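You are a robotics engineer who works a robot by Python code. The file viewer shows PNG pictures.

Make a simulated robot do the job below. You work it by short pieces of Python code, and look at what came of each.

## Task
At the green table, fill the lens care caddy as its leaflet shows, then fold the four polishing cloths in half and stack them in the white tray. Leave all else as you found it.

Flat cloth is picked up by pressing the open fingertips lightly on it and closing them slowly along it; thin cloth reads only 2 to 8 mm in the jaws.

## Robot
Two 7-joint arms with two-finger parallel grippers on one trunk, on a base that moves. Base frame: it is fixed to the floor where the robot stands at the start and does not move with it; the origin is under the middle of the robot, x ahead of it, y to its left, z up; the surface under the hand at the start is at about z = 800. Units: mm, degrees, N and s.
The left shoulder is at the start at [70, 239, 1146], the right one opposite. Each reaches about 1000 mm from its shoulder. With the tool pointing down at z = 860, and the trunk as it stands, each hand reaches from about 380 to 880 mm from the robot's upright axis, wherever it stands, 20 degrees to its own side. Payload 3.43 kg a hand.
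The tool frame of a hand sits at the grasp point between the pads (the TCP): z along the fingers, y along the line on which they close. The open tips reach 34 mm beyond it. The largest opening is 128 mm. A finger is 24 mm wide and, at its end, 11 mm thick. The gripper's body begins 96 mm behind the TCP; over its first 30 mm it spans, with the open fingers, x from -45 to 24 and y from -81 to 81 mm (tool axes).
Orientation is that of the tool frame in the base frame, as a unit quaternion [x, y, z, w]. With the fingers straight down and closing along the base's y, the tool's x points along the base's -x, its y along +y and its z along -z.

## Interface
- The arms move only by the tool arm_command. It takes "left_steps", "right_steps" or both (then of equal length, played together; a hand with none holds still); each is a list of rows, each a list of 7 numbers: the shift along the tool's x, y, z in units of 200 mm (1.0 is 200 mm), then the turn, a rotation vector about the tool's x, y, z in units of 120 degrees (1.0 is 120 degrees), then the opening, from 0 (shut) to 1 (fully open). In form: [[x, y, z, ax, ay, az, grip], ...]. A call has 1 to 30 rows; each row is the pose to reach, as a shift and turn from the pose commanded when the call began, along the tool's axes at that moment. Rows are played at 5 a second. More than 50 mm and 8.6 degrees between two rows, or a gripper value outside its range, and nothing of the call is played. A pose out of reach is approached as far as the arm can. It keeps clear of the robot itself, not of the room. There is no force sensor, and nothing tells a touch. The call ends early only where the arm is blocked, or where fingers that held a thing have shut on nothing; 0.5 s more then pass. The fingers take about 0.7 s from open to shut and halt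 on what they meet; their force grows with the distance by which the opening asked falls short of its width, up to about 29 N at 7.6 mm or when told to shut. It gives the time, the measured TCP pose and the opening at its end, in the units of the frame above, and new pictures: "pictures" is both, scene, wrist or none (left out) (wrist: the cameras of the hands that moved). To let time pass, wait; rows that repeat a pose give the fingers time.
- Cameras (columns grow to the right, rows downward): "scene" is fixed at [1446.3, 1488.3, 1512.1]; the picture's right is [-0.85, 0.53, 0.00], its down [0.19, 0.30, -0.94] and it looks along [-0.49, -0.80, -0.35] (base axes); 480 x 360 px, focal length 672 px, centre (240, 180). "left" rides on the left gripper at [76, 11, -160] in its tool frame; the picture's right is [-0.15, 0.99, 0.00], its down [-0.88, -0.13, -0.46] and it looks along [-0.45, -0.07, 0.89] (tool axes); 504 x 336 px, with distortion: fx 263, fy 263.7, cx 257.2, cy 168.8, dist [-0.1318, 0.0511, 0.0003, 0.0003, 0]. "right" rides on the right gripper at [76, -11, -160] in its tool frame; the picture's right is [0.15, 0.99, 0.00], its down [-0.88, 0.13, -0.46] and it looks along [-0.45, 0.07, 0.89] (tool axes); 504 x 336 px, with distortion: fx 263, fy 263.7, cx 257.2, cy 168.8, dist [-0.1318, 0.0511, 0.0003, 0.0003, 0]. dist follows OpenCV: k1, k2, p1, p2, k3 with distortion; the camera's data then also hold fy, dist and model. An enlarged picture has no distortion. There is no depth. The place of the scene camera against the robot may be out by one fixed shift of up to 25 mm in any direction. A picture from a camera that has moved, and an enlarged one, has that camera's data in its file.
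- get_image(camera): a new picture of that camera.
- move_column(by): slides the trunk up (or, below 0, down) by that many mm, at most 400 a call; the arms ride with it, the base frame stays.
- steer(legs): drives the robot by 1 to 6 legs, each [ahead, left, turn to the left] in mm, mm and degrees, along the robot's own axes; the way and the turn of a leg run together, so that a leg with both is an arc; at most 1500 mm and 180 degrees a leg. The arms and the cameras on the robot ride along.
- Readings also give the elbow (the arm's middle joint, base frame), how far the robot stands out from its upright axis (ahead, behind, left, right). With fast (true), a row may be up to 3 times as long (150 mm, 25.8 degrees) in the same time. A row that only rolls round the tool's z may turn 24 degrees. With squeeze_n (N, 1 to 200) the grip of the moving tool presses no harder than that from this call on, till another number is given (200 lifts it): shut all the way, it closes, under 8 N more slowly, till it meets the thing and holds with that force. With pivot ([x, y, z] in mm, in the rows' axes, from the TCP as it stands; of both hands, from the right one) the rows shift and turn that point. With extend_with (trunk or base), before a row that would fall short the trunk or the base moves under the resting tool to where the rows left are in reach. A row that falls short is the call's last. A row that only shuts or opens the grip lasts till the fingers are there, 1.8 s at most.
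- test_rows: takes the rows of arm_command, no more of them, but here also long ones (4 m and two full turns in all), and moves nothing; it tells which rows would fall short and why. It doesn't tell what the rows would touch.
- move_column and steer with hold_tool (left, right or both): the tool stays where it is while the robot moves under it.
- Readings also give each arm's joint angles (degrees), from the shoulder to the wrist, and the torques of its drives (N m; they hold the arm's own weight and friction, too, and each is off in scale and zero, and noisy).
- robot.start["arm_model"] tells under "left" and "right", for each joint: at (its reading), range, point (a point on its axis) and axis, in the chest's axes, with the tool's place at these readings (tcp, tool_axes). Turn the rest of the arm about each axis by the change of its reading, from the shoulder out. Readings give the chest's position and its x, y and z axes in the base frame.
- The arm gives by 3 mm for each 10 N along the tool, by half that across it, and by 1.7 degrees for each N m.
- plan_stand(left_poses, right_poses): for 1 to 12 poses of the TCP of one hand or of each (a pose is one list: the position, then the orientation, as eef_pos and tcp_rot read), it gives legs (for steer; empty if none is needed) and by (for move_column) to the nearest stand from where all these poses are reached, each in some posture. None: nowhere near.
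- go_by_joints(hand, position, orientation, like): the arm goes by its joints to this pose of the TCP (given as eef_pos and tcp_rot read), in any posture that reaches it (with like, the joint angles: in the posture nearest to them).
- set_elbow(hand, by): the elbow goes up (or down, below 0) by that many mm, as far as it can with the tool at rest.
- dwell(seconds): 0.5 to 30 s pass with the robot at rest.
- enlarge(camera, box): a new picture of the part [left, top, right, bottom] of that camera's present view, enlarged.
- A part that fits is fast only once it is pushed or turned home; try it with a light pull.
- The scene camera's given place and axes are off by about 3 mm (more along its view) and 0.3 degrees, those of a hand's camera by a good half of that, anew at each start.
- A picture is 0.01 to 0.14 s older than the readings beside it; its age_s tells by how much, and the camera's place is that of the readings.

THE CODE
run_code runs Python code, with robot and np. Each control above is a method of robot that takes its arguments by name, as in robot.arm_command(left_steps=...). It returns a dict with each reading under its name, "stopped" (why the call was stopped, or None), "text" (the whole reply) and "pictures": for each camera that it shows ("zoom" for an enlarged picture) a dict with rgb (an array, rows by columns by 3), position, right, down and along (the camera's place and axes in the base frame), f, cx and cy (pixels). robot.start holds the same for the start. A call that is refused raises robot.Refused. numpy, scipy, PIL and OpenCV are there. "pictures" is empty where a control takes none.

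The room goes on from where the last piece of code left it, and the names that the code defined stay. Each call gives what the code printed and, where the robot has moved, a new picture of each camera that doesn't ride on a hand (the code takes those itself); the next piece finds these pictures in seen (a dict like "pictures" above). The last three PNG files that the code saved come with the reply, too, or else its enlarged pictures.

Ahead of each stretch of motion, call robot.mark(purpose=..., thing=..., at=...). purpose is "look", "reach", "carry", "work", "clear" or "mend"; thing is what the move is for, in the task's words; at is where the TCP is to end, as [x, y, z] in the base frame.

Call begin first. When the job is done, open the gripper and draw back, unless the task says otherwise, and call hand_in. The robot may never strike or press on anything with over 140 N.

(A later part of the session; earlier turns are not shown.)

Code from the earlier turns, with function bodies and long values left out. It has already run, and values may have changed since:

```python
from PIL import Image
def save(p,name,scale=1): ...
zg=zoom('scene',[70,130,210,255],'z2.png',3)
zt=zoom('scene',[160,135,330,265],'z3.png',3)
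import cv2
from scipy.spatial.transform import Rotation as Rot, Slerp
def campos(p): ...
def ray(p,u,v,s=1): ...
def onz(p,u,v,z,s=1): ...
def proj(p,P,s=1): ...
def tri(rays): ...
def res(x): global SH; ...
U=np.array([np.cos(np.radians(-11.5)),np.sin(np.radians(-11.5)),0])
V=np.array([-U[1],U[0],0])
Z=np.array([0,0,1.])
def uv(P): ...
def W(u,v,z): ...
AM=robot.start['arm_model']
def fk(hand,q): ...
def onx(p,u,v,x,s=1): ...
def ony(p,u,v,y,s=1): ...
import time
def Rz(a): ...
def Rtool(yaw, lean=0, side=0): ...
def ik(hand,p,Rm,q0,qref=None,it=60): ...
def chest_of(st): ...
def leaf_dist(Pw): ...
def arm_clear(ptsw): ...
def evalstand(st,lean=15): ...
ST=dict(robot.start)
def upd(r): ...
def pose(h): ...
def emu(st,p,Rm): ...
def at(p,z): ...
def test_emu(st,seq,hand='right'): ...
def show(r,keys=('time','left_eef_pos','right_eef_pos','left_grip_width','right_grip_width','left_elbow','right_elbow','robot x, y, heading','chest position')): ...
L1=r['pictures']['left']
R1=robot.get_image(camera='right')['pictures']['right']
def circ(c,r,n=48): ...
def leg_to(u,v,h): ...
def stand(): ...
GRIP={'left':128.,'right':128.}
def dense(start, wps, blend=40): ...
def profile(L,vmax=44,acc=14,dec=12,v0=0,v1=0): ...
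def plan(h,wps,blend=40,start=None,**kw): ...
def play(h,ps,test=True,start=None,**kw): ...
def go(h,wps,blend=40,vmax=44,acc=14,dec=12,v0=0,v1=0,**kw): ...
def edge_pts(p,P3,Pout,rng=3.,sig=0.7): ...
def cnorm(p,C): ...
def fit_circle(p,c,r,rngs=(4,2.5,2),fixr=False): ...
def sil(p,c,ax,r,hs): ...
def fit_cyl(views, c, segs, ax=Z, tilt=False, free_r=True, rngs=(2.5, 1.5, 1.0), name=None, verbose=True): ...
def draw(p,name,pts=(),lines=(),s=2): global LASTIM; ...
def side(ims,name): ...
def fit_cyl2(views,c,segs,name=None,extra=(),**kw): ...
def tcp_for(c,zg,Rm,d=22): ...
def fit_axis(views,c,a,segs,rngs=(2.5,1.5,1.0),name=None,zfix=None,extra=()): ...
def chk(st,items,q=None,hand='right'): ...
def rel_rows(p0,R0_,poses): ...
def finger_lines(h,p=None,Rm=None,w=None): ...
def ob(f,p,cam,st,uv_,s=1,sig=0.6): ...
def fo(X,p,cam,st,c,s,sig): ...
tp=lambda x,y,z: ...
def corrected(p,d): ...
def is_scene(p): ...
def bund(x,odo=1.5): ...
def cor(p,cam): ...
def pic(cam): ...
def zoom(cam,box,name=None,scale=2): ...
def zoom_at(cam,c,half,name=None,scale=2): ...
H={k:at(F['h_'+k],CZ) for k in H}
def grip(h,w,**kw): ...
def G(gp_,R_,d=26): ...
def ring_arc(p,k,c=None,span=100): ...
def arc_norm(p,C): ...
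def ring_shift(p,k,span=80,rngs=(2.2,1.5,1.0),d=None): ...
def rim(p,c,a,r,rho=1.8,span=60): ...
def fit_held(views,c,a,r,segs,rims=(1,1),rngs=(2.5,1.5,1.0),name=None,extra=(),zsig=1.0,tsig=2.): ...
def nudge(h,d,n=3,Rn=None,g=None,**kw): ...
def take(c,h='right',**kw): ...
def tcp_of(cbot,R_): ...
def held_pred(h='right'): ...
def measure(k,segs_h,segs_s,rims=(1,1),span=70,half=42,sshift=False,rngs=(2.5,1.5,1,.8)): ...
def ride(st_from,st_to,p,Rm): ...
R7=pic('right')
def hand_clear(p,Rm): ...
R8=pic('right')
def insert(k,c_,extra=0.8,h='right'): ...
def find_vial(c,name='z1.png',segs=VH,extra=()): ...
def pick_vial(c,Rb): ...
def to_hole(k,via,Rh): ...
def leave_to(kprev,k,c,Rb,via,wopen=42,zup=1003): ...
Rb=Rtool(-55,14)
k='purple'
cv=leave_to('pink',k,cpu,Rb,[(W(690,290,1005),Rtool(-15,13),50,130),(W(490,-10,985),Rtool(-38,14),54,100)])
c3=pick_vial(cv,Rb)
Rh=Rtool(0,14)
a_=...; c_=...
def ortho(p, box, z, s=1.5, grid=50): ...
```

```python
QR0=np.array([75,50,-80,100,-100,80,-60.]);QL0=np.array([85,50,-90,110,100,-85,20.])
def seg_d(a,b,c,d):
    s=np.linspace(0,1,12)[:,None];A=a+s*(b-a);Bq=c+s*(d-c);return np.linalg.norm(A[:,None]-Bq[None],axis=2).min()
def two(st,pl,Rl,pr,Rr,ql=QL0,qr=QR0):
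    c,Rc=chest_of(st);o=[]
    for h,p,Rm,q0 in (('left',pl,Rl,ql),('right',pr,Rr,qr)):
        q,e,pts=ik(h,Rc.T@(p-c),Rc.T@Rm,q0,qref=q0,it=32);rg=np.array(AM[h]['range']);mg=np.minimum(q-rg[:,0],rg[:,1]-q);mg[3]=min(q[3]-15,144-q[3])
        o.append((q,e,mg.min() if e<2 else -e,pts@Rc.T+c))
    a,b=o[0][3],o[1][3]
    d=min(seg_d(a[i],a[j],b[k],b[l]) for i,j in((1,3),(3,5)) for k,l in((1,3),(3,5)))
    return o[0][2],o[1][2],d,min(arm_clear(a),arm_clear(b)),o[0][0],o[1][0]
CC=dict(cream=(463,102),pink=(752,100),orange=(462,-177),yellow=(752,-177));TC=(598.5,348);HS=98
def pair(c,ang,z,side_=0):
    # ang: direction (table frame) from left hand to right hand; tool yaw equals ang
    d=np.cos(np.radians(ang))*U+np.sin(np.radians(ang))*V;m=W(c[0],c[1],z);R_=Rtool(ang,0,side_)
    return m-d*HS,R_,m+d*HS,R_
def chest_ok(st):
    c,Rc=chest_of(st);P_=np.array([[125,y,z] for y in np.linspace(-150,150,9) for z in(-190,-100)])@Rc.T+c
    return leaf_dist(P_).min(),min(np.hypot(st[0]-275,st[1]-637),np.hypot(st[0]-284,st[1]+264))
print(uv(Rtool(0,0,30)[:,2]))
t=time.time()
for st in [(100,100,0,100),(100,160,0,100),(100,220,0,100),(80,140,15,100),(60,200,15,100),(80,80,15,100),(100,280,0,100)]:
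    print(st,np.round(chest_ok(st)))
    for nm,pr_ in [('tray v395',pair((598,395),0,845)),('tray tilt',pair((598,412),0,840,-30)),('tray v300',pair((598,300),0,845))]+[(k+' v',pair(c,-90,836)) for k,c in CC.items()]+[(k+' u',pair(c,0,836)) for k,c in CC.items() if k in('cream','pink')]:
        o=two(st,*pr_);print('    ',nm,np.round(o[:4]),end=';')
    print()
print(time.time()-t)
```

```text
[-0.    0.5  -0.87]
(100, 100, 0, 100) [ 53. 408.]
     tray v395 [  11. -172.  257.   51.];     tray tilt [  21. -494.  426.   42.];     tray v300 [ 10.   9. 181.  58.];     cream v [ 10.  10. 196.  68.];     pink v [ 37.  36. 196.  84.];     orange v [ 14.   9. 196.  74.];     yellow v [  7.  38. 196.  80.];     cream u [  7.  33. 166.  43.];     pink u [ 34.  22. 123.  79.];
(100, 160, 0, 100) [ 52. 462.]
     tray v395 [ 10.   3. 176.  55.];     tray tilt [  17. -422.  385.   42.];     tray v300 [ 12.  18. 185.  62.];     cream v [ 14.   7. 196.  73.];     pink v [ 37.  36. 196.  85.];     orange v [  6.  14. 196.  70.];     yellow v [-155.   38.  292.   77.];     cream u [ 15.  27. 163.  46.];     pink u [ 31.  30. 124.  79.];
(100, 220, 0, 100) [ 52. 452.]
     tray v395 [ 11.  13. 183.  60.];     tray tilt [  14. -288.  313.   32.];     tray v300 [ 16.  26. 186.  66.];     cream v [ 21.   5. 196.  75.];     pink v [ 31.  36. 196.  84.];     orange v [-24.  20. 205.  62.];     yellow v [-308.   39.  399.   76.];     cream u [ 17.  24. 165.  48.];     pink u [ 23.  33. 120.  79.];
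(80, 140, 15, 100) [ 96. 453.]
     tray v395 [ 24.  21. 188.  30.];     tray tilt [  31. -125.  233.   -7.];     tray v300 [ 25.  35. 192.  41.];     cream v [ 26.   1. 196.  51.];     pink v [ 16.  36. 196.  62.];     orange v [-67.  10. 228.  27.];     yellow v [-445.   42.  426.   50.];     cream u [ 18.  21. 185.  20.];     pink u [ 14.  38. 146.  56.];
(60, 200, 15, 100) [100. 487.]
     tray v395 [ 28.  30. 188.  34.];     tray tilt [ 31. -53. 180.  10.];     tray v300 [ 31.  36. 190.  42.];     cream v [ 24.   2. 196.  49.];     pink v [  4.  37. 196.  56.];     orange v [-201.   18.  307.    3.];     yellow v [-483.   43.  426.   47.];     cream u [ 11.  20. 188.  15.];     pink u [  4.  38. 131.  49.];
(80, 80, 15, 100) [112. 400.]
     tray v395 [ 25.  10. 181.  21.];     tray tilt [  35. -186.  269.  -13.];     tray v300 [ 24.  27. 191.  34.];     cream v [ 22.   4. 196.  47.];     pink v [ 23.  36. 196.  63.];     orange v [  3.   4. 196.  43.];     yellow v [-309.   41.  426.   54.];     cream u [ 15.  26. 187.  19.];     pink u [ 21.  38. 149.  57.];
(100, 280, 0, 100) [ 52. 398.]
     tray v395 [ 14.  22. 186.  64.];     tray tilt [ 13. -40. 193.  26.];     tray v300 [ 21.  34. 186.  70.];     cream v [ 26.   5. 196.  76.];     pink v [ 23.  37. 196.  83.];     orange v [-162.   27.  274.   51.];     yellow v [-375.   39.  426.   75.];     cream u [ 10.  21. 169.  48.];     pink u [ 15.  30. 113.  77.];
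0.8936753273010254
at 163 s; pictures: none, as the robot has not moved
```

```python
for st in [(90,230,5,150),(85,250,5,150),(90,230,0,150),(70,240,8,150),(90,230,5,125)]:
    print(st,np.round(chest_ok(st)))
    for nm,pr_ in [('tray v400',pair((598,400),0,845)),('tray tilt',pair((598,405),0,842,-12)),('tray v250',pair((598,250),0,960)),('rot',pair((660,130),-45,985)),('pink up',pair(CC['pink'],-90,985))]+[(k+' v',pair(CC[k],-90,836)) for k in('cream','pink')]:
        o=two(st,*pr_);print('   ',nm,np.round(o[:4]),end=';')
    print()
for st in [(100,90,-5,150),(90,100,-12,150),(90,60,0,150)]:
    print(st,np.round(chest_ok(st)))
    for nm,pr_ in [(k+' v',pair(CC[k],-90,z)) for k in('orange','yellow') for z in (836,980)]:
        o=two(st,*pr_);print('   ',nm,np.round(o[:4]),end=';')
    print()
```

```text
(90, 230, 5, 150) [ 76. 447.]
    tray v400 [ 20.  19. 184.  70.];    tray tilt [ 20.  10. 179.  45.];    tray v250 [ 22.  33. 189. 141.];    rot [ 30.  31. 196. 156.];    pink up [ 23.  30. 196. 152.];    cream v [ 30.   8. 196.  91.];    pink v [ 20.  40. 196. 108.];
(85, 250, 5, 150) [ 78. 431.]
    tray v400 [ 22.  22. 184.  71.];    tray tilt [ 21.  13. 181.  45.];    tray v250 [ 25.  33. 187. 141.];    rot [ 28.  31. 196. 155.];    pink up [ 20.  30. 196. 152.];    cream v [ 27.   9. 196.  90.];    pink v [ 16.  40. 196. 106.];
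(90, 230, 0, 150) [ 73. 447.]
    tray v400 [ 17.  12. 178.  78.];    tray tilt [ 17.   1. 169.  57.];    tray v250 [ 18.  33. 185. 143.];    rot [ 32.  31. 196. 158.];    pink up [ 30.  31. 196. 155.];    cream v [ 27.  11. 196. 100.];    pink v [ 27.  40. 196. 116.];
(70, 240, 8, 150) [ 91. 447.]
    tray v400 [ 26.  24. 183.  62.];    tray tilt [ 25.  14. 179.  35.];    tray v250 [ 28.  33. 187. 138.];    rot [ 25.  31. 196. 153.];    pink up [ 15.  30. 196. 148.];    cream v [ 26.  10. 196.  81.];    pink v [ 10.  41. 196.  97.];
(90, 230, 5, 125) [ 66. 447.]
    tray v400 [ 18.  20. 185.  61.];    tray tilt [ 18.  10. 181.  36.];    tray v250 [ 21.  32. 189. 128.];    rot [ 30.  30. 196. 138.];    pink up [ 23.  29. 196. 134.];    cream v [ 28.   6. 196.  80.];    pink v [ 21.  38. 196.  92.];
(100, 90, -5, 150) [ 64. 399.]
    orange v [ 20.  16. 196. 110.];    orange v [ 19.   6. 196. 158.];    yellow v [ 15.  41. 196. 123.];    yellow v [ 19.  31. 196. 155.];
(90, 100, -12, 150) [ 66. 412.]
    orange v [ 26.  22. 196. 119.];    orange v [ 25.  12. 196. 160.];    yellow v [ 24.  40. 196. 129.];    yellow v [ 28.  31. 196. 158.];
(90, 60, 0, 150) [ 88. 378.]
    orange v [ 20.  13. 196.  99.];    orange v [ 19.   3. 196. 156.];    yellow v [ 11.  41. 196. 113.];    yellow v [ 15.  31. 196. 152.];
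at 163 s; pictures: none, as the robot has not moved
```

```python
def resamp(h,wps,n,blend=40,start=None):
    p0,R0_=pose(h) if start is None else start
    f,L=dense((p0,R0_,GRIP[h]),wps,blend);return f,L
def plan2(wl,wr,blend=40,**kw):
    fl,Ll=resamp('left',wl,0,blend);fr,Lr=resamp('right',wr,0,blend);Lm=max(Ll,Lr);s=profile(Lm,**kw)/Lm
    return [fl(t*Ll) for t in s],[fr(t*Lr) for t in s]
def rows2(pl,pr,starts=None):
    sl,sr=(pose('left'),pose('right')) if starts is None else starts
    return dict(left_steps=rel_rows(*sl,pl),right_steps=rel_rows(*sr,pr))
def play2(pl,pr,test=True,starts=None,**kw):
    for i in range(0,len(pl),30):
        rw=rows2(pl[i:i+30],pr[i:i+30],starts if i==0 else None)
        if test:
            t=robot.test_rows(**rw)['text']
            if 'short' in t or 'every row' not in t: raise RuntimeError(t)
        r=upd(robot.arm_command(**rw,**kw));j=min(i+29,len(pl)-1);GRIP['left']=pl[j][2];GRIP['right']=pr[j][2]
        if r['stopped']: print('STOPPED',r['stopped']);break
    for h,ps in (('left',pl),('right',pr)):
        p,Rm=pose(h);print(h,'t',ST['time'],'rows',len(ps),'uv',uv(p),'err',uv(p-ps[-1][0]),'rot',np.degrees(Rot.from_matrix(Rm@ps[-1][1].T).as_rotvec()),'grip',ST[h+'_grip_width'],'elbow',uv(ST[h+'_elbow']).round(),'q',np.round(ST[h+'_joint angles']),'clear',round(arm_clear(fk(h,ST[h+'_joint angles'])[2]@np.array(ST['chest axes'])+ST['chest position'])))
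    return r
stT=(90,240,4,150)
p,Rm=pose('right')
robot.mark(purpose='clear',thing='purple vial',at=list(p+[0,0,50]))
grip('right',42)
r=upd(robot.move_column(by=50));show(r)
pl_,Rl_,pr_,Rr_=pair((755,100),-90,1010)
pl1,Rl1=ride(stT,stand(),pl_,Rl_);pr1,Rr1=ride(stT,stand(),pr_,Rr_);print(uv(pl1),uv(pr1))
p,Rm=pose('right');q,Rq=pose('left')
wl=[((q+pl1)/2+V*40,Rtool(20,0),90),(pl1,Rl1,44)]
wr=[(at(p,1005),Rm,42,15),(pr1,Rr1,44)]
A,Bq=plan2(wl,wr,vmax=48,acc=14,dec=14);print(len(A),robot.test_rows(**rows2(A[:30],Bq[:30]))['text'])
print(min(np.linalg.norm(a[0]-b[0]) for a,b in zip(A,Bq)),min(hand_clear(a[0],a[1]) for a in A))
```

```text
grip 41.6 None 163.3
stopped: None {'time': 164.6, 'left_eef_pos': [328.4, 1052.3, 1209.8], 'right_eef_pos': [943.1, 378.0, 928.0], 'left_grip_width': 128.0, 'right_grip_width': 41.6, 'left_elbow': [80.0, 1280.0, 1402.0], 'right_elbow': [570.0, 264.0, 1183.0], 'robot x, y, heading': [37.3, 619.7, 18.4], 'chest position': [44.7, 619.1, 1295.3]}
[ 529.55  867.39 1009.3 ] [ 615.17  691.07 1009.3 ]
23 every row is in reach
196.0 207.1008560286247
at 165 s; pictures: scene
```

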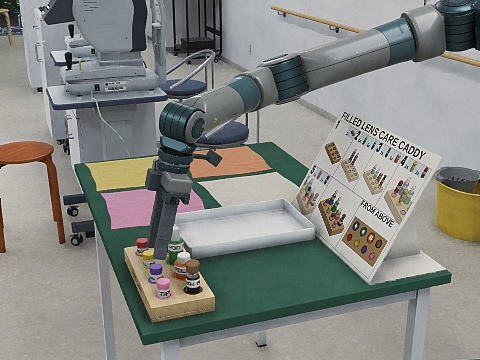

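```python
def legs_via(pts_):
    x0=list(ST['robot x, y, heading']);out=[]
    for u,v,h in pts_:
        out.append(leg_to(u,v,h));w=W(u,v,0);ST['robot x, y, heading']=[w[0],w[1],h-11.5]
    ST['robot x, y, heading']=x0;return out
robot.mark(purpose='reach',thing='pink polishing cloth',at=list(W(755,100,836)))
r=play2(A,Bq)
assert not r['stopped']
lg=legs_via([(-80,485,23),(90,240,4)]);print(lg)
# check the arc against the table leg
x,y,th=ST['robot x, y, heading'];P_=np.array([x,y,0.]);dm=1e9
for a,l,t in lg:
    for i in range(50):
        P_=P_+Rz(th+t/100)@np.array([a,l,0])/50;th+=t/50;dm=min(dm,np.linalg.norm((P_-W(275,637,0))[:2]))
print('leg clearance',dm,uv(P_));assert dm>352
r=upd(robot.steer(legs=lg));show(r);print(stand(),uv(pose('left')[0]),uv(pose('right')[0]))
Lp=pic('left');Rp_=pic('right');side([draw(Lp,'tmp.png'),draw(Rp_,'tmp.png')],'z1.png')
bx=(590,920,-80,280);sp=zoom_at('scene',W(752,100,803),120)
side([ortho(Lp,bx,803,1.8),ortho(Rp_,bx,803,1.8),ortho(sp,bx,803,1.8)],'z2.png')
zoom_at('scene',at(H['green'],860)+V*30,90,'z3.png');
```

```text
left t 170.6 rows 23 uv [ 529.51  866.36 1011.3 ] err [-0.05 -1.03  2.  ] rot [ 0.02 -0.16  0.14] grip 45.1 elbow [ 241. 1047. 1290.] q [ 90.   1. -97.  69.  92. -83. -26.] clear 292
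right t 170.6 rows 23 uv [ 615.4   691.98 1009.1 ] err [ 0.23  0.91 -0.2 ] rot [ 0.09 -0.07 -0.02] grip 44.5 elbow [ 507.  374. 1188.] q [  69.   42.  -65.   94. -105.  102.  -38.] clear 110
[[-51.53510771458469, -119.3083679985561, -6.899999999999999], [108.60571509717039, -279.1938382971968, -19.0]]
leg clearance 362.3114512461288 [ 90. 240.   0.]
stopped: None {'time': 173.6, 'left_eef_pos': [778.4, 48.4, 1012.3], 'right_eef_pos': [740.0, -143.0, 1010.4], 'left_grip_width': 45.1, 'right_grip_width': 44.5, 'left_elbow': [661.0, 366.0, 1291.0], 'right_elbow': [460.0, -332.0, 1188.0], 'robot x, y, heading': [139.5, 219.8, -7.2], 'chest position': [143.9, 218.7, 1294.7]}
[ 92.88 243.2    4.3  148.7 ] [ 753.12  202.62 1012.3 ] [ 753.65    7.4  1010.4 ]
at 174 s; pictures: scene, z2.png, z3.png
```

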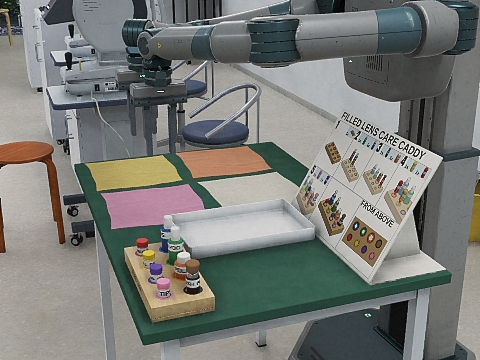

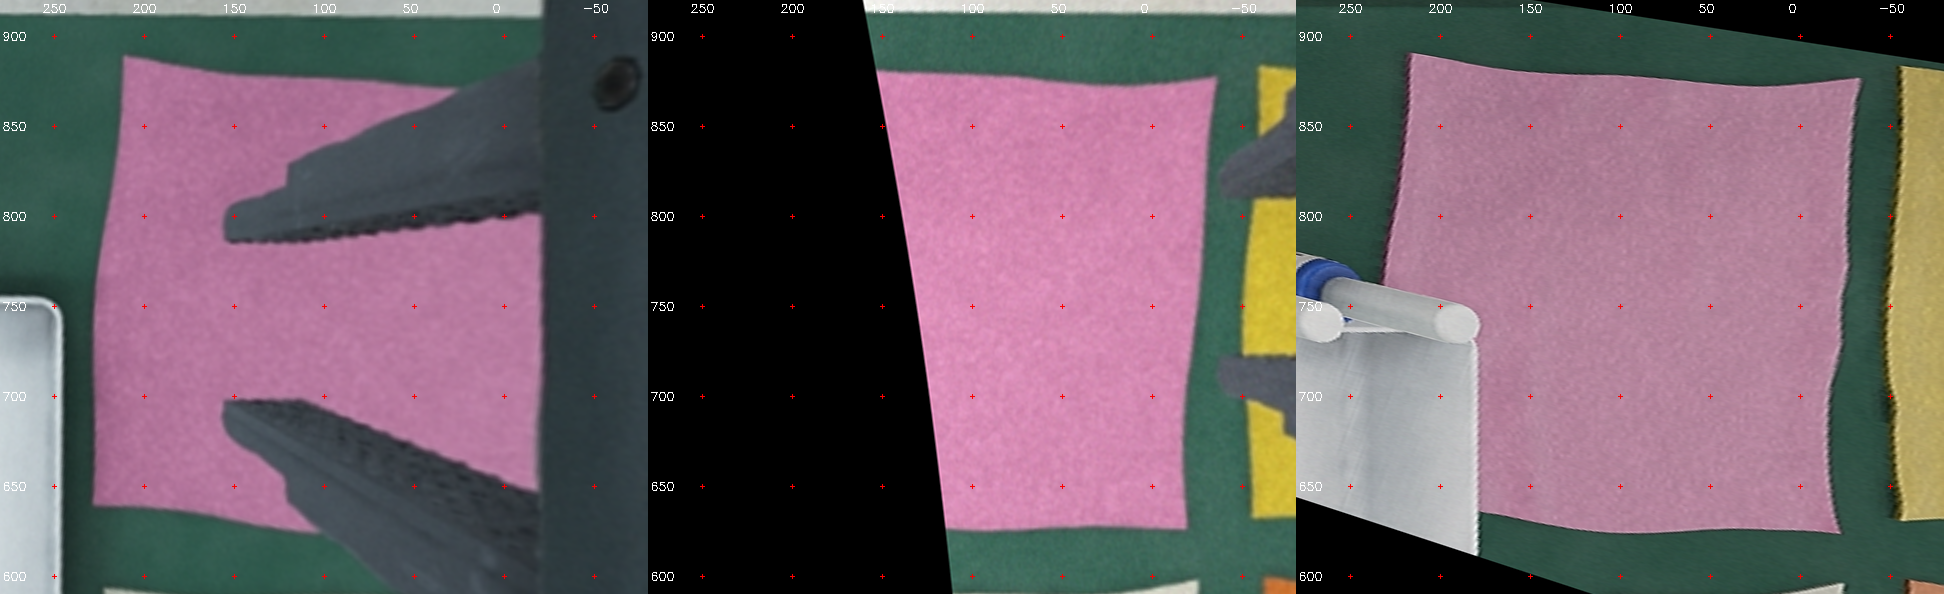

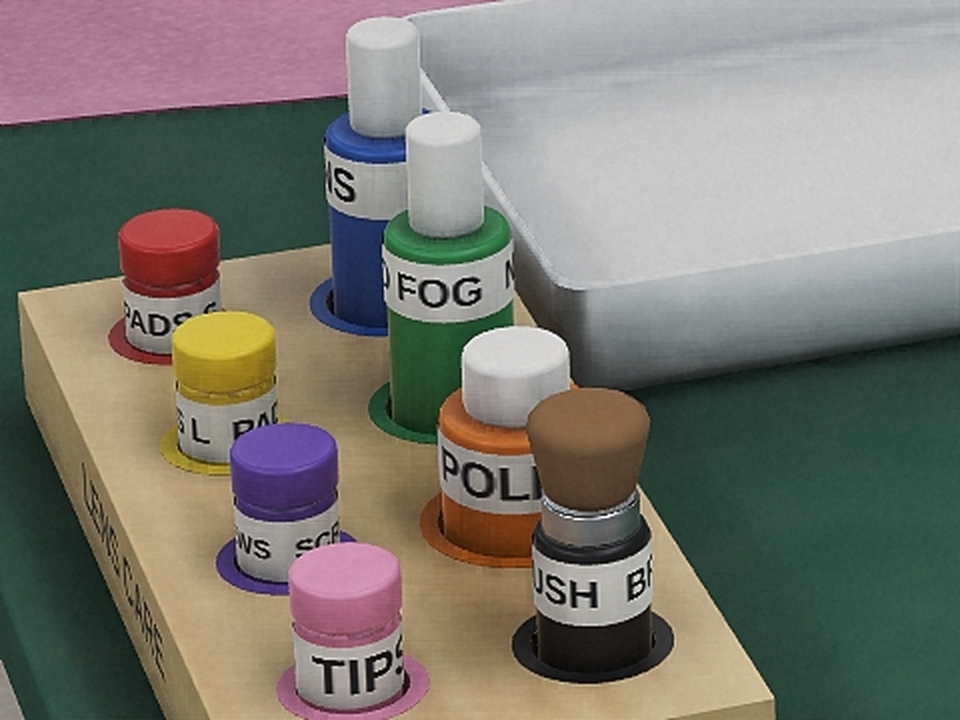

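```python
CMD={}
def pair2(a,b,z,tilt=0):
    a=W(a[0],a[1],z if np.isscalar(z) else z[0]);b=W(b[0],b[1],z if np.isscalar(z) else z[1]);d=uv(b-a);ang=np.degrees(np.arctan2(d[1],d[0]));R_=Rtool(ang,0,tilt);return a,R_,b,R_
def tq(): return np.array(ST['left_joint torques']),np.array(ST['right_joint torques'])
def fz(h,dt):
    x,Rc,pts,ax=fk(h,ST[h+'_joint angles']);J=np.cross(ax,x-pts)/1000
    return np.linalg.lstsq(J,-dt,rcond=None)[0]
pl_,Rl_,pr_,Rr_=pair2((761,199),(751,1),842)
A,Bq=plan2([(pl_+[0,0,60],Rl_,44),(pl_,Rl_,44)],[(pr_+[0,0,60],Rr_,44),(pr_,Rr_,44)],vmax=36,acc=12,dec=7)
r=play2(A,Bq);t0=tq()
vl=zoom_at('left',pl_-30*Z,55);vr=zoom_at('right',pr_-30*Z,55);side([draw(vl,'tmp.png',lines=finger_lines('left')),draw(vr,'tmp.png',lines=finger_lines('right'))],'z1.png')
vs=zoom_at('scene',W(755,100,815),60);draw(vs,'z2.png',lines=finger_lines('left')+finger_lines('right'),s=3);
```

```text
left t 175.9 rows 8 uv [762.05 196.37 841.5 ] err [ 1.05 -2.63 -0.5 ] rot [ 0.16 -0.02  0.17] grip 45.1 elbow [ 559.  452. 1184.] q [  76.   -4. -103.   56.   84.  -73.  -35.] clear 121
right t 175.9 rows 8 uv [751.76  -1.35 840.3 ] err [ 0.76 -2.35 -1.7 ] rot [ 0.05 -0.25  0.1 ] grip 44.5 elbow [ 493. -223. 1114.] q [  57.   40.  -69.   86. -115.   86.  -41.] clear 290
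at 176 s; pictures: scene, z2.png
```

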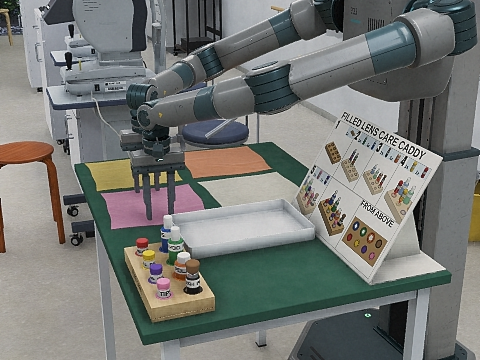

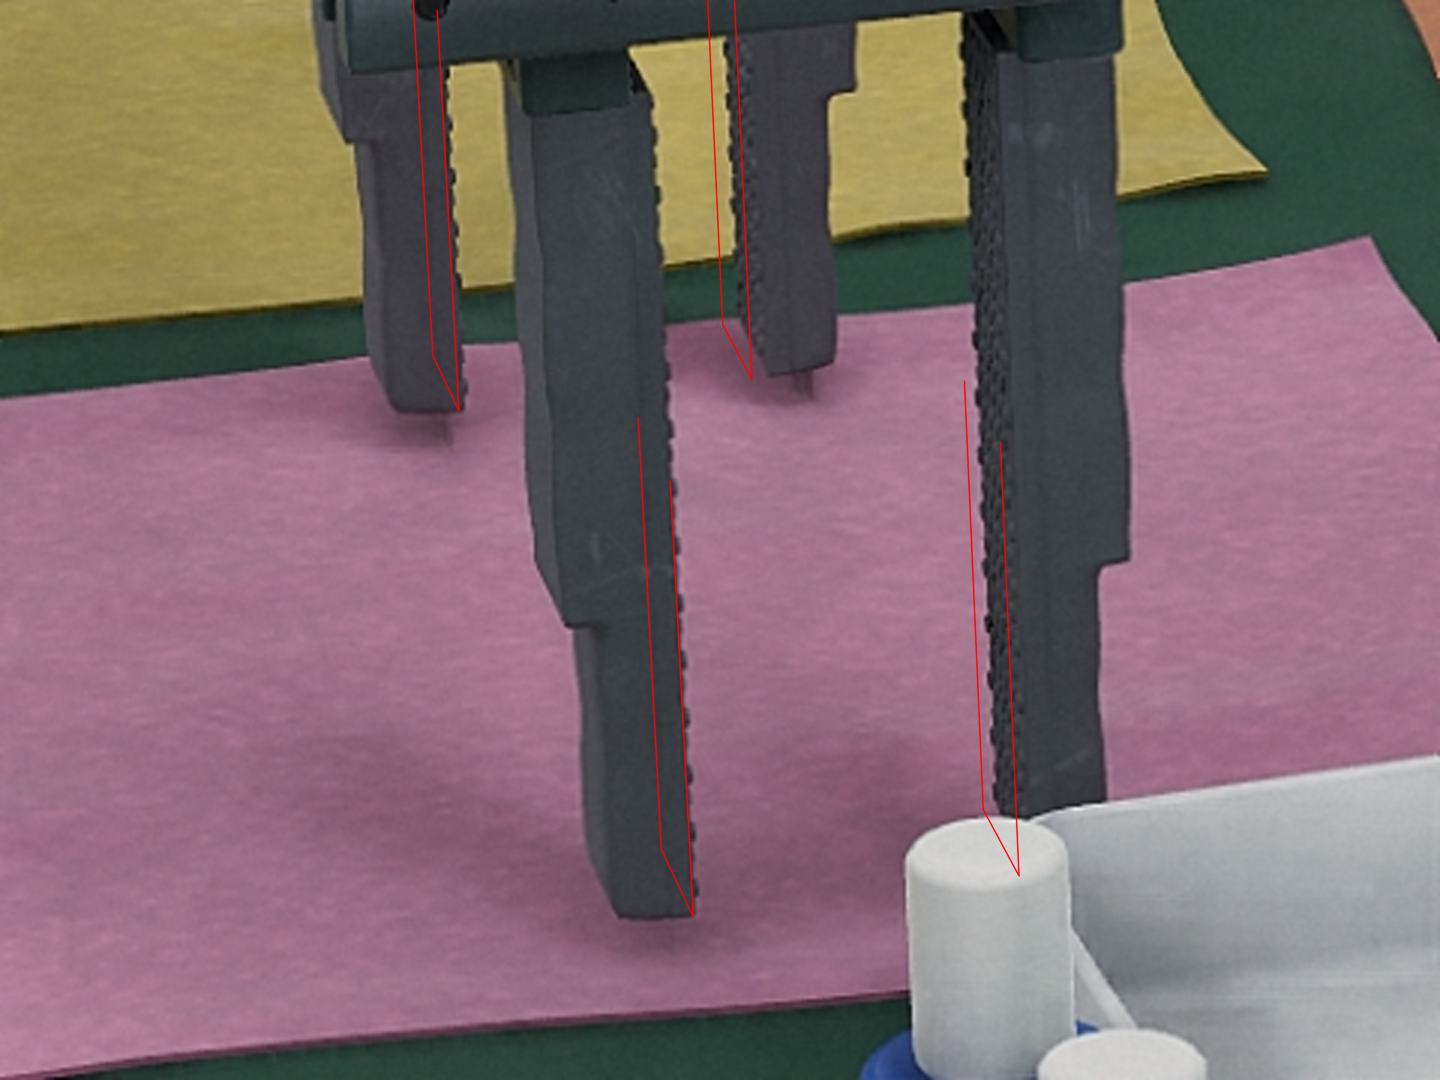

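```python
def lin2(tl,tr,fr,g=None,starts=None):
    out=[]
    for h,(p1,R1),s in zip(('left','right'),(tl,tr),starts or (pose('left'),pose('right'))):
        p0,R0_=s;rv=Rot.from_matrix(R1@R0_.T).as_rotvec();g1=GRIP[h] if g is None else g
        out.append([(p0+(p1-p0)*f,Rot.from_rotvec(rv*f).as_matrix()@R0_,GRIP[h]+(g1-GRIP[h])*f) for f in fr])
    return out
pl_,Rl_,pr_,Rr_=pair2((761.5,198.5),(751.5,0.5),834.5)
A,Bq=lin2((pl_,Rl_),(pr_,Rr_),[.45,.8,1])
r=play2(A,Bq,test=False);t1=tq()
print('force',fz('left',t1[0]-t0[0]),fz('right',t1[1]-t0[1]))
vl=zoom_at('left',pl_-30*Z,55);vr=zoom_at('right',pr_-30*Z,55);side([draw(vl,'tmp.png'),draw(vr,'tmp.png')],'z1.png')
vs=zoom_at('scene',W(755,100,815),60,'z2.png',3)
```

```text
left t 177.4 rows 3 uv [761.22 197.94 835.3 ] err [-0.28 -0.56  0.8 ] rot [ 0.09  0.07 -0.15] grip 42.2 elbow [ 558.  451. 1180.] q [  75.   -4. -103.   55.   84.  -72.  -36.] clear 120
right t 177.4 rows 3 uv [751.58   0.04 835.8 ] err [ 0.08 -0.46  1.3 ] rot [0.06 0.48 0.1 ] grip 43.2 elbow [ 496. -219. 1112.] q [  57.   39.  -70.   85. -115.   86.  -41.] clear 290
force [-0.08  0.01  3.76] [-2.58  0.31  4.34]
at 177 s; pictures: scene, z2.png
```

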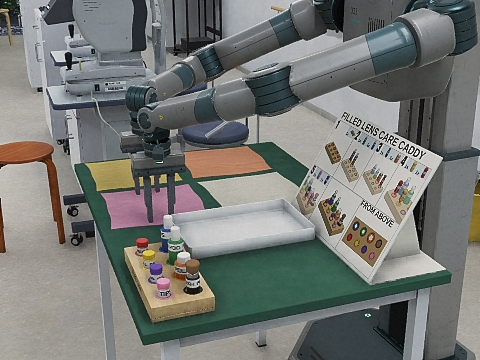

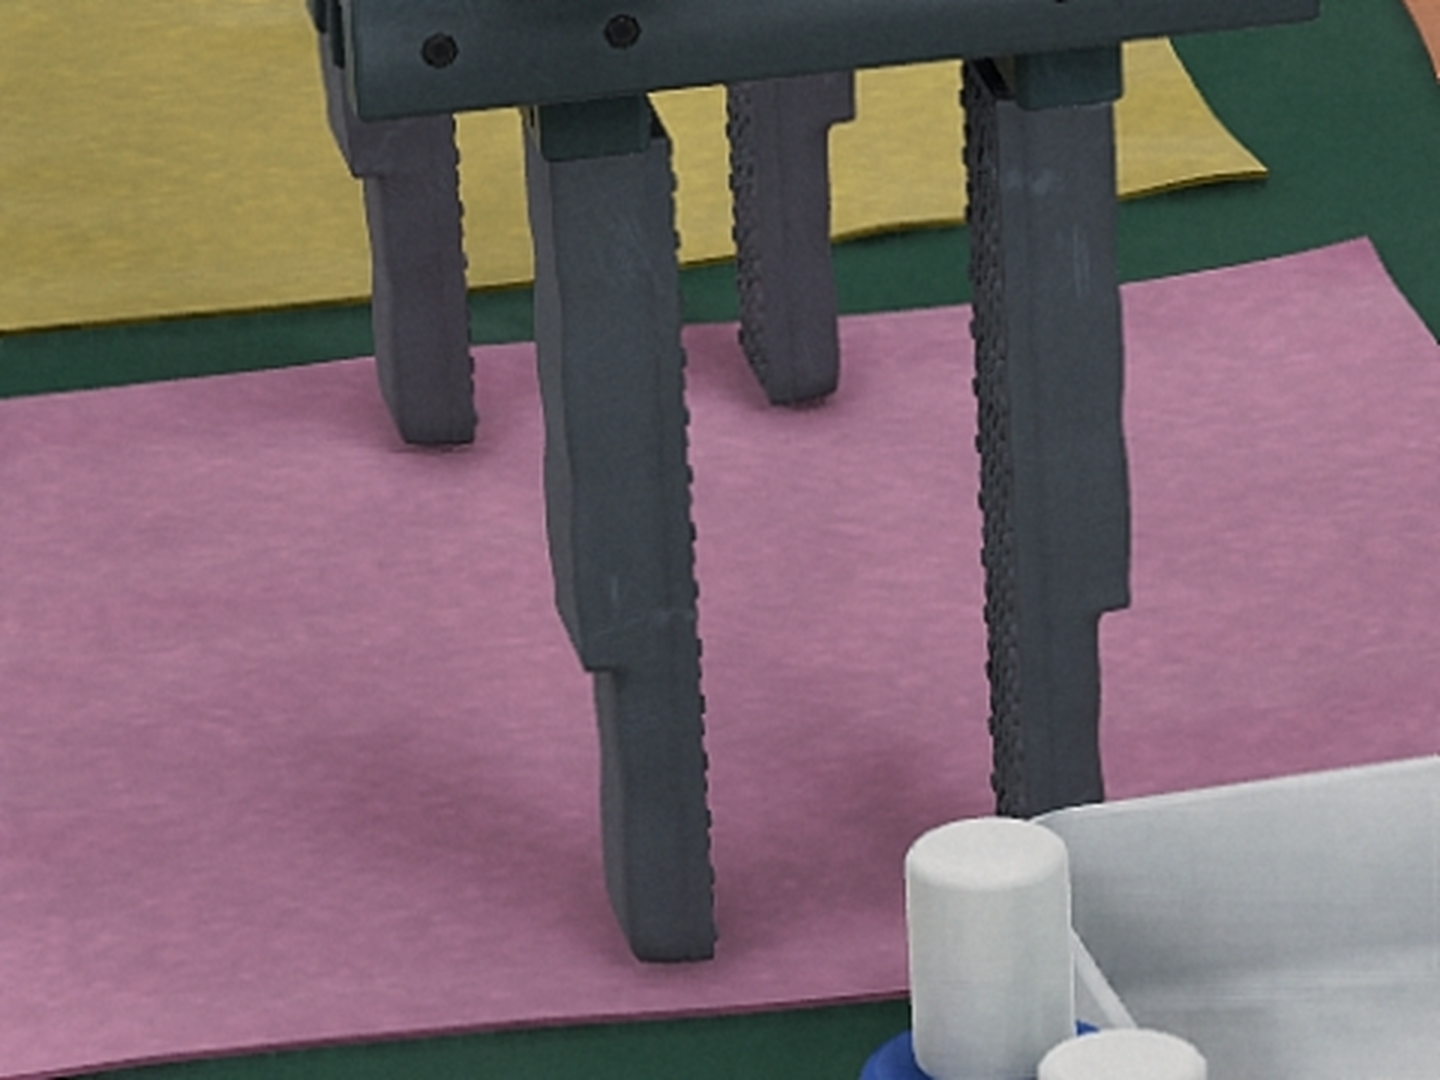

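```python
def pinch(extra=0.6,w0=44):
    gs=list(np.arange(w0-5,6,-5))+[0,0]
    rows=[[0,0,extra/200,0,0,0,float(g)/128] for g in gs]
    r=upd(robot.arm_command(left_steps=rows,right_steps=rows,squeeze_n=200));GRIP['left']=GRIP['right']=0
    print(r['stopped'],ST['time'],'grips',ST['left_grip_width'],ST['right_grip_width'],uv(pose('left')[0]),uv(pose('right')[0]))
pinch()
vl=zoom_at('left',pl_-30*Z,70);vr=zoom_at('right',pr_-30*Z,70);side([draw(vl,'tmp.png'),draw(vr,'tmp.png')],'z1.png')
vs=zoom_at('scene',W(755,100,815),105,'z2.png',3)
```

```text
None 185.0 grips 2.2 0.0 [761.63 198.43 835.3 ] [751.97   0.12 835.6 ]
at 185 s; pictures: scene, z2.png
```

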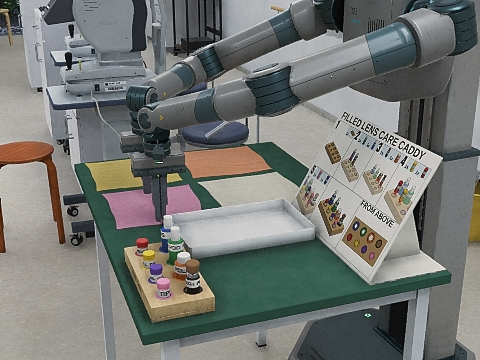

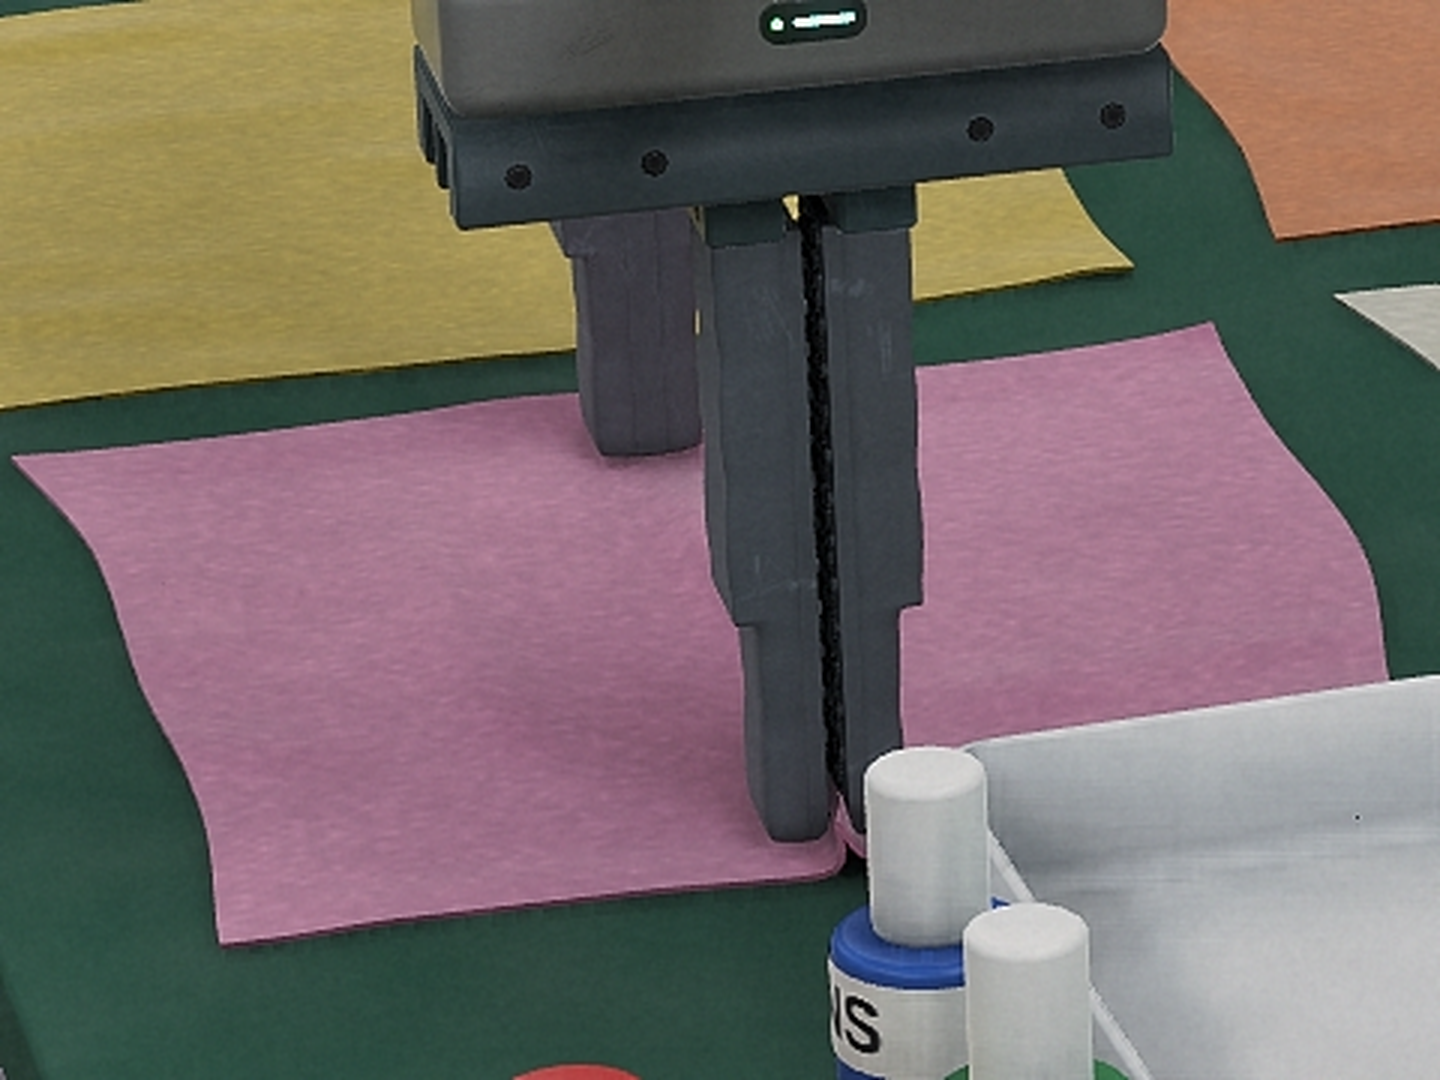

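```python
def side(ims,name):
    hh=max(i.shape[0] for i in ims);im=Image.fromarray(np.hstack([np.pad(i,((0,hh-i.shape[0]),(0,0),(0,0))) for i in ims]))
    if im.width>1960: im=im.resize((1960,int(im.height*1960/im.width)),Image.LANCZOS)
    im.save(name)
side([draw(vl,'tmp.png'),draw(vr,'tmp.png')],'z1.png')
Lp=pic('left');Rp_=pic('right');sp=zoom_at('scene',W(752,100,803),120)
side([ortho(Lp,bx,803,1.8),ortho(Rp_,bx,803,1.8),ortho(sp,bx,803,1.8)],'z2.png')
t2=tq();print('force',fz('left',t2[0]-t0[0]),fz('right',t2[1]-t0[1]))
```

```text
force [1.71 0.25 3.87] [-0.54  1.44  3.63]
at 185 s; pictures: z1.png, z2.png
```

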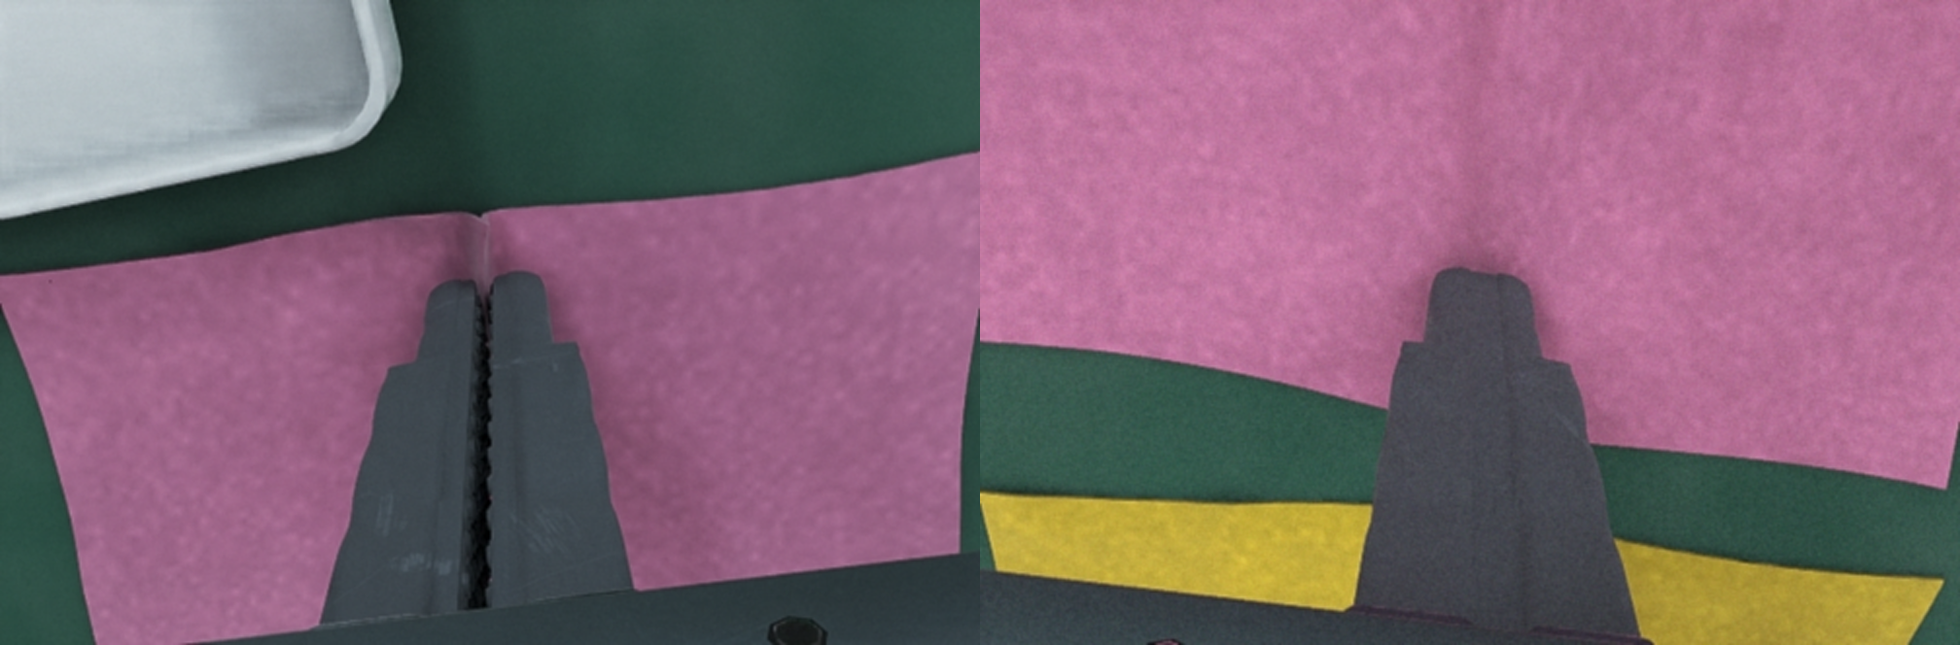

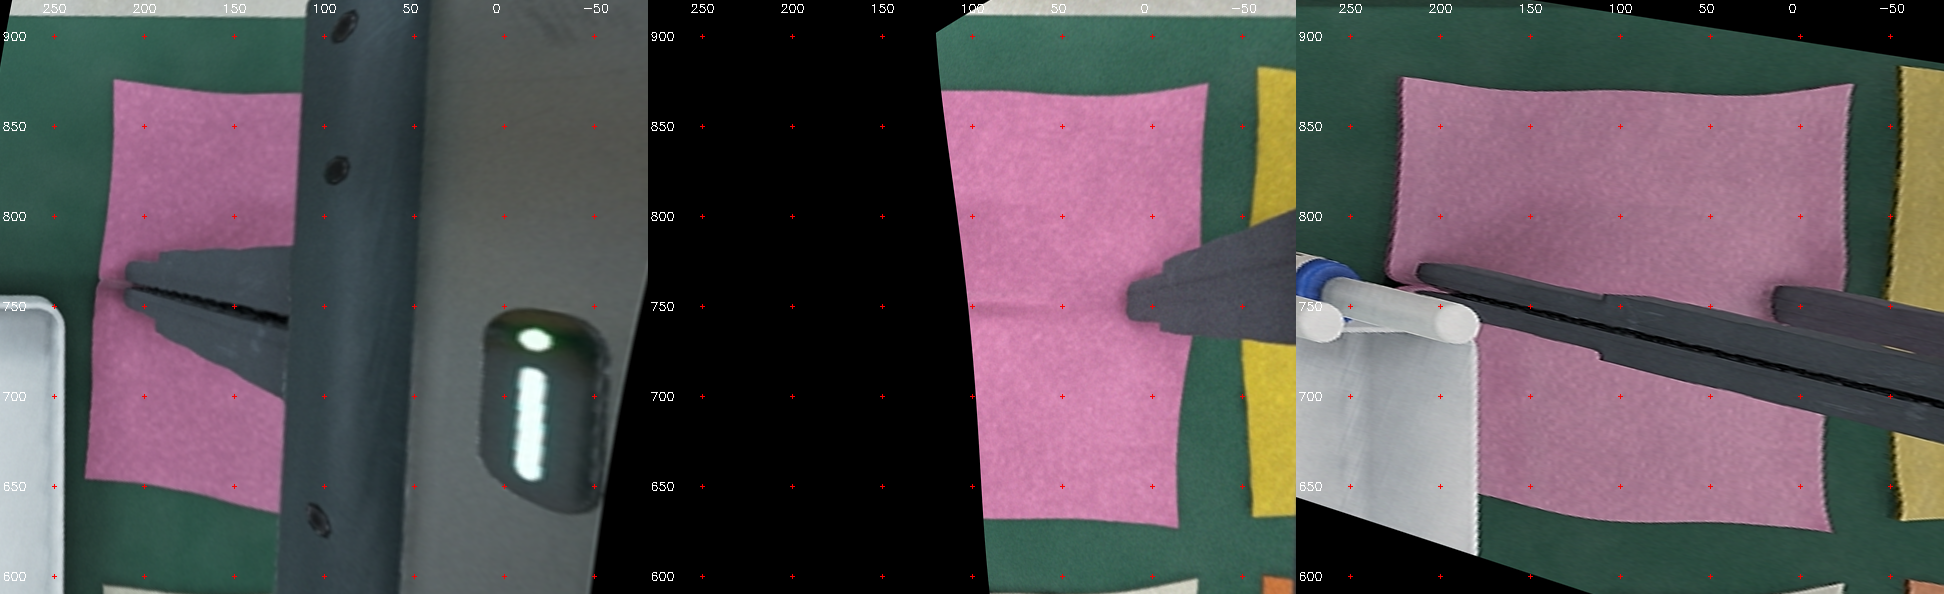

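```python
robot.mark(purpose='mend',thing='pink polishing cloth',at=list(W(751,2,835)))
rows=[[0,0,-5/200,0,0,0,0],[0,0,-8/200,0,0,0,0],[0,0,-9/200,0,0,0,24/128],[0,0,-9.5/200,0,0,0,48/128]]
r=upd(robot.arm_command(right_steps=rows));GRIP['right']=48;print(uv(pose('right')[0]),ST['right_grip_width'],ST['left_grip_width']);t0r=tq()[1]
vr=zoom_at('right',pr_-30*Z+V*25,70);vs=zoom_at('scene',W(751,0,810),45);side([draw(vr,'tmp.png'),draw(vs,'tmp.png')],'z1.png')
```

```text
[751.84  -0.21 843.9 ] 48.0 2.2
at 186 s; pictures: scene, z1.png
```

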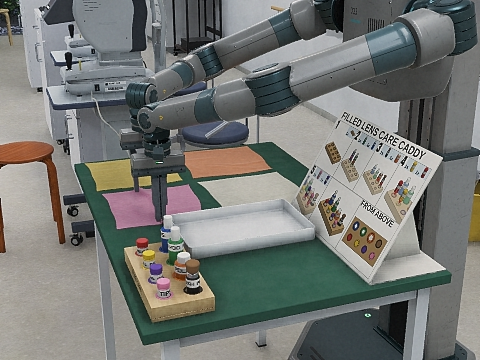

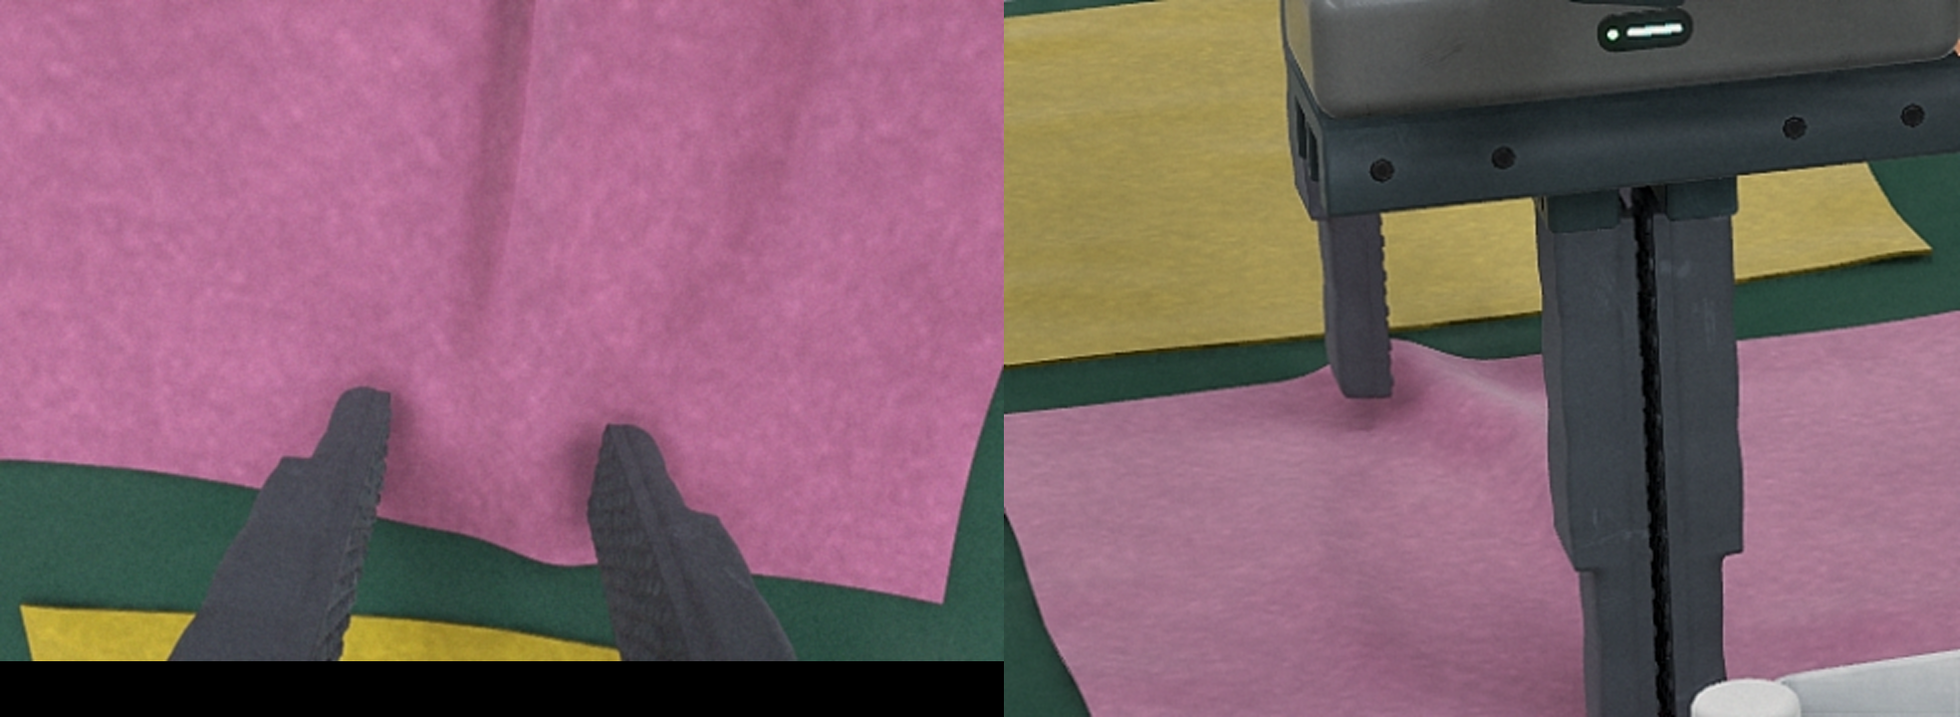

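```python
Rp_=pic('right');o1=ortho(Rp_,(590,920,-80,130),803,2.2)
pr_=W(751,1.5,833.0)
p,Rm=pose('right')
r=play('right',[(p+(pr_-p)*f,Rr_,48) for f in (.4,.7,.9,1)],test=False);print('force',fz('right',tq()[1]-t0r))
o2=ortho(pic('right'),(590,920,-80,130),803,2.2)
def pinch_rows(w0,extra=0.8):
    gs=list(np.arange(w0-3.3,10,-3.3))+[6,0,0];n=len(gs)
    return [[0,0,extra*(i+1)/n/200,0,0,0,float(g)/128] for i,g in enumerate(gs)]
r=upd(robot.arm_command(right_steps=pinch_rows(48)));GRIP['right']=0
print(r['stopped'],ST['time'],'grips',ST['left_grip_width'],ST['right_grip_width'],uv(pose('right')[0]),'force',fz('right',tq()[1]-t0r))
o3=ortho(pic('right'),(590,920,-80,130),803,2.2);side([o1,o2,o3],'z2.png')
vr=zoom_at('right',pr_-30*Z+V*25,70);vs=zoom_at('scene',W(755,100,815),105);side([draw(vr,'tmp.png'),draw(vs,'tmp.png')],'z1.png')
```

```text
right t 187.3 rows 4 uv [750.93   1.24 835.6 ] err [-0.12 -0.24  2.6 ] rot err [-0.18 -0.14  0.01] grip 48.0 elbow [ 494. -220. 1112.] q [  57.   40.  -70.   86. -115.   86.  -40.] chest z 1293.7
force [-2.14 -1.2   5.71]
None 195.5 grips 2.2 8.6 [751.42   2.36 835.5 ] force [-0.86  0.48  7.5 ]
at 196 s; pictures: scene, z2.png, z1.png
```

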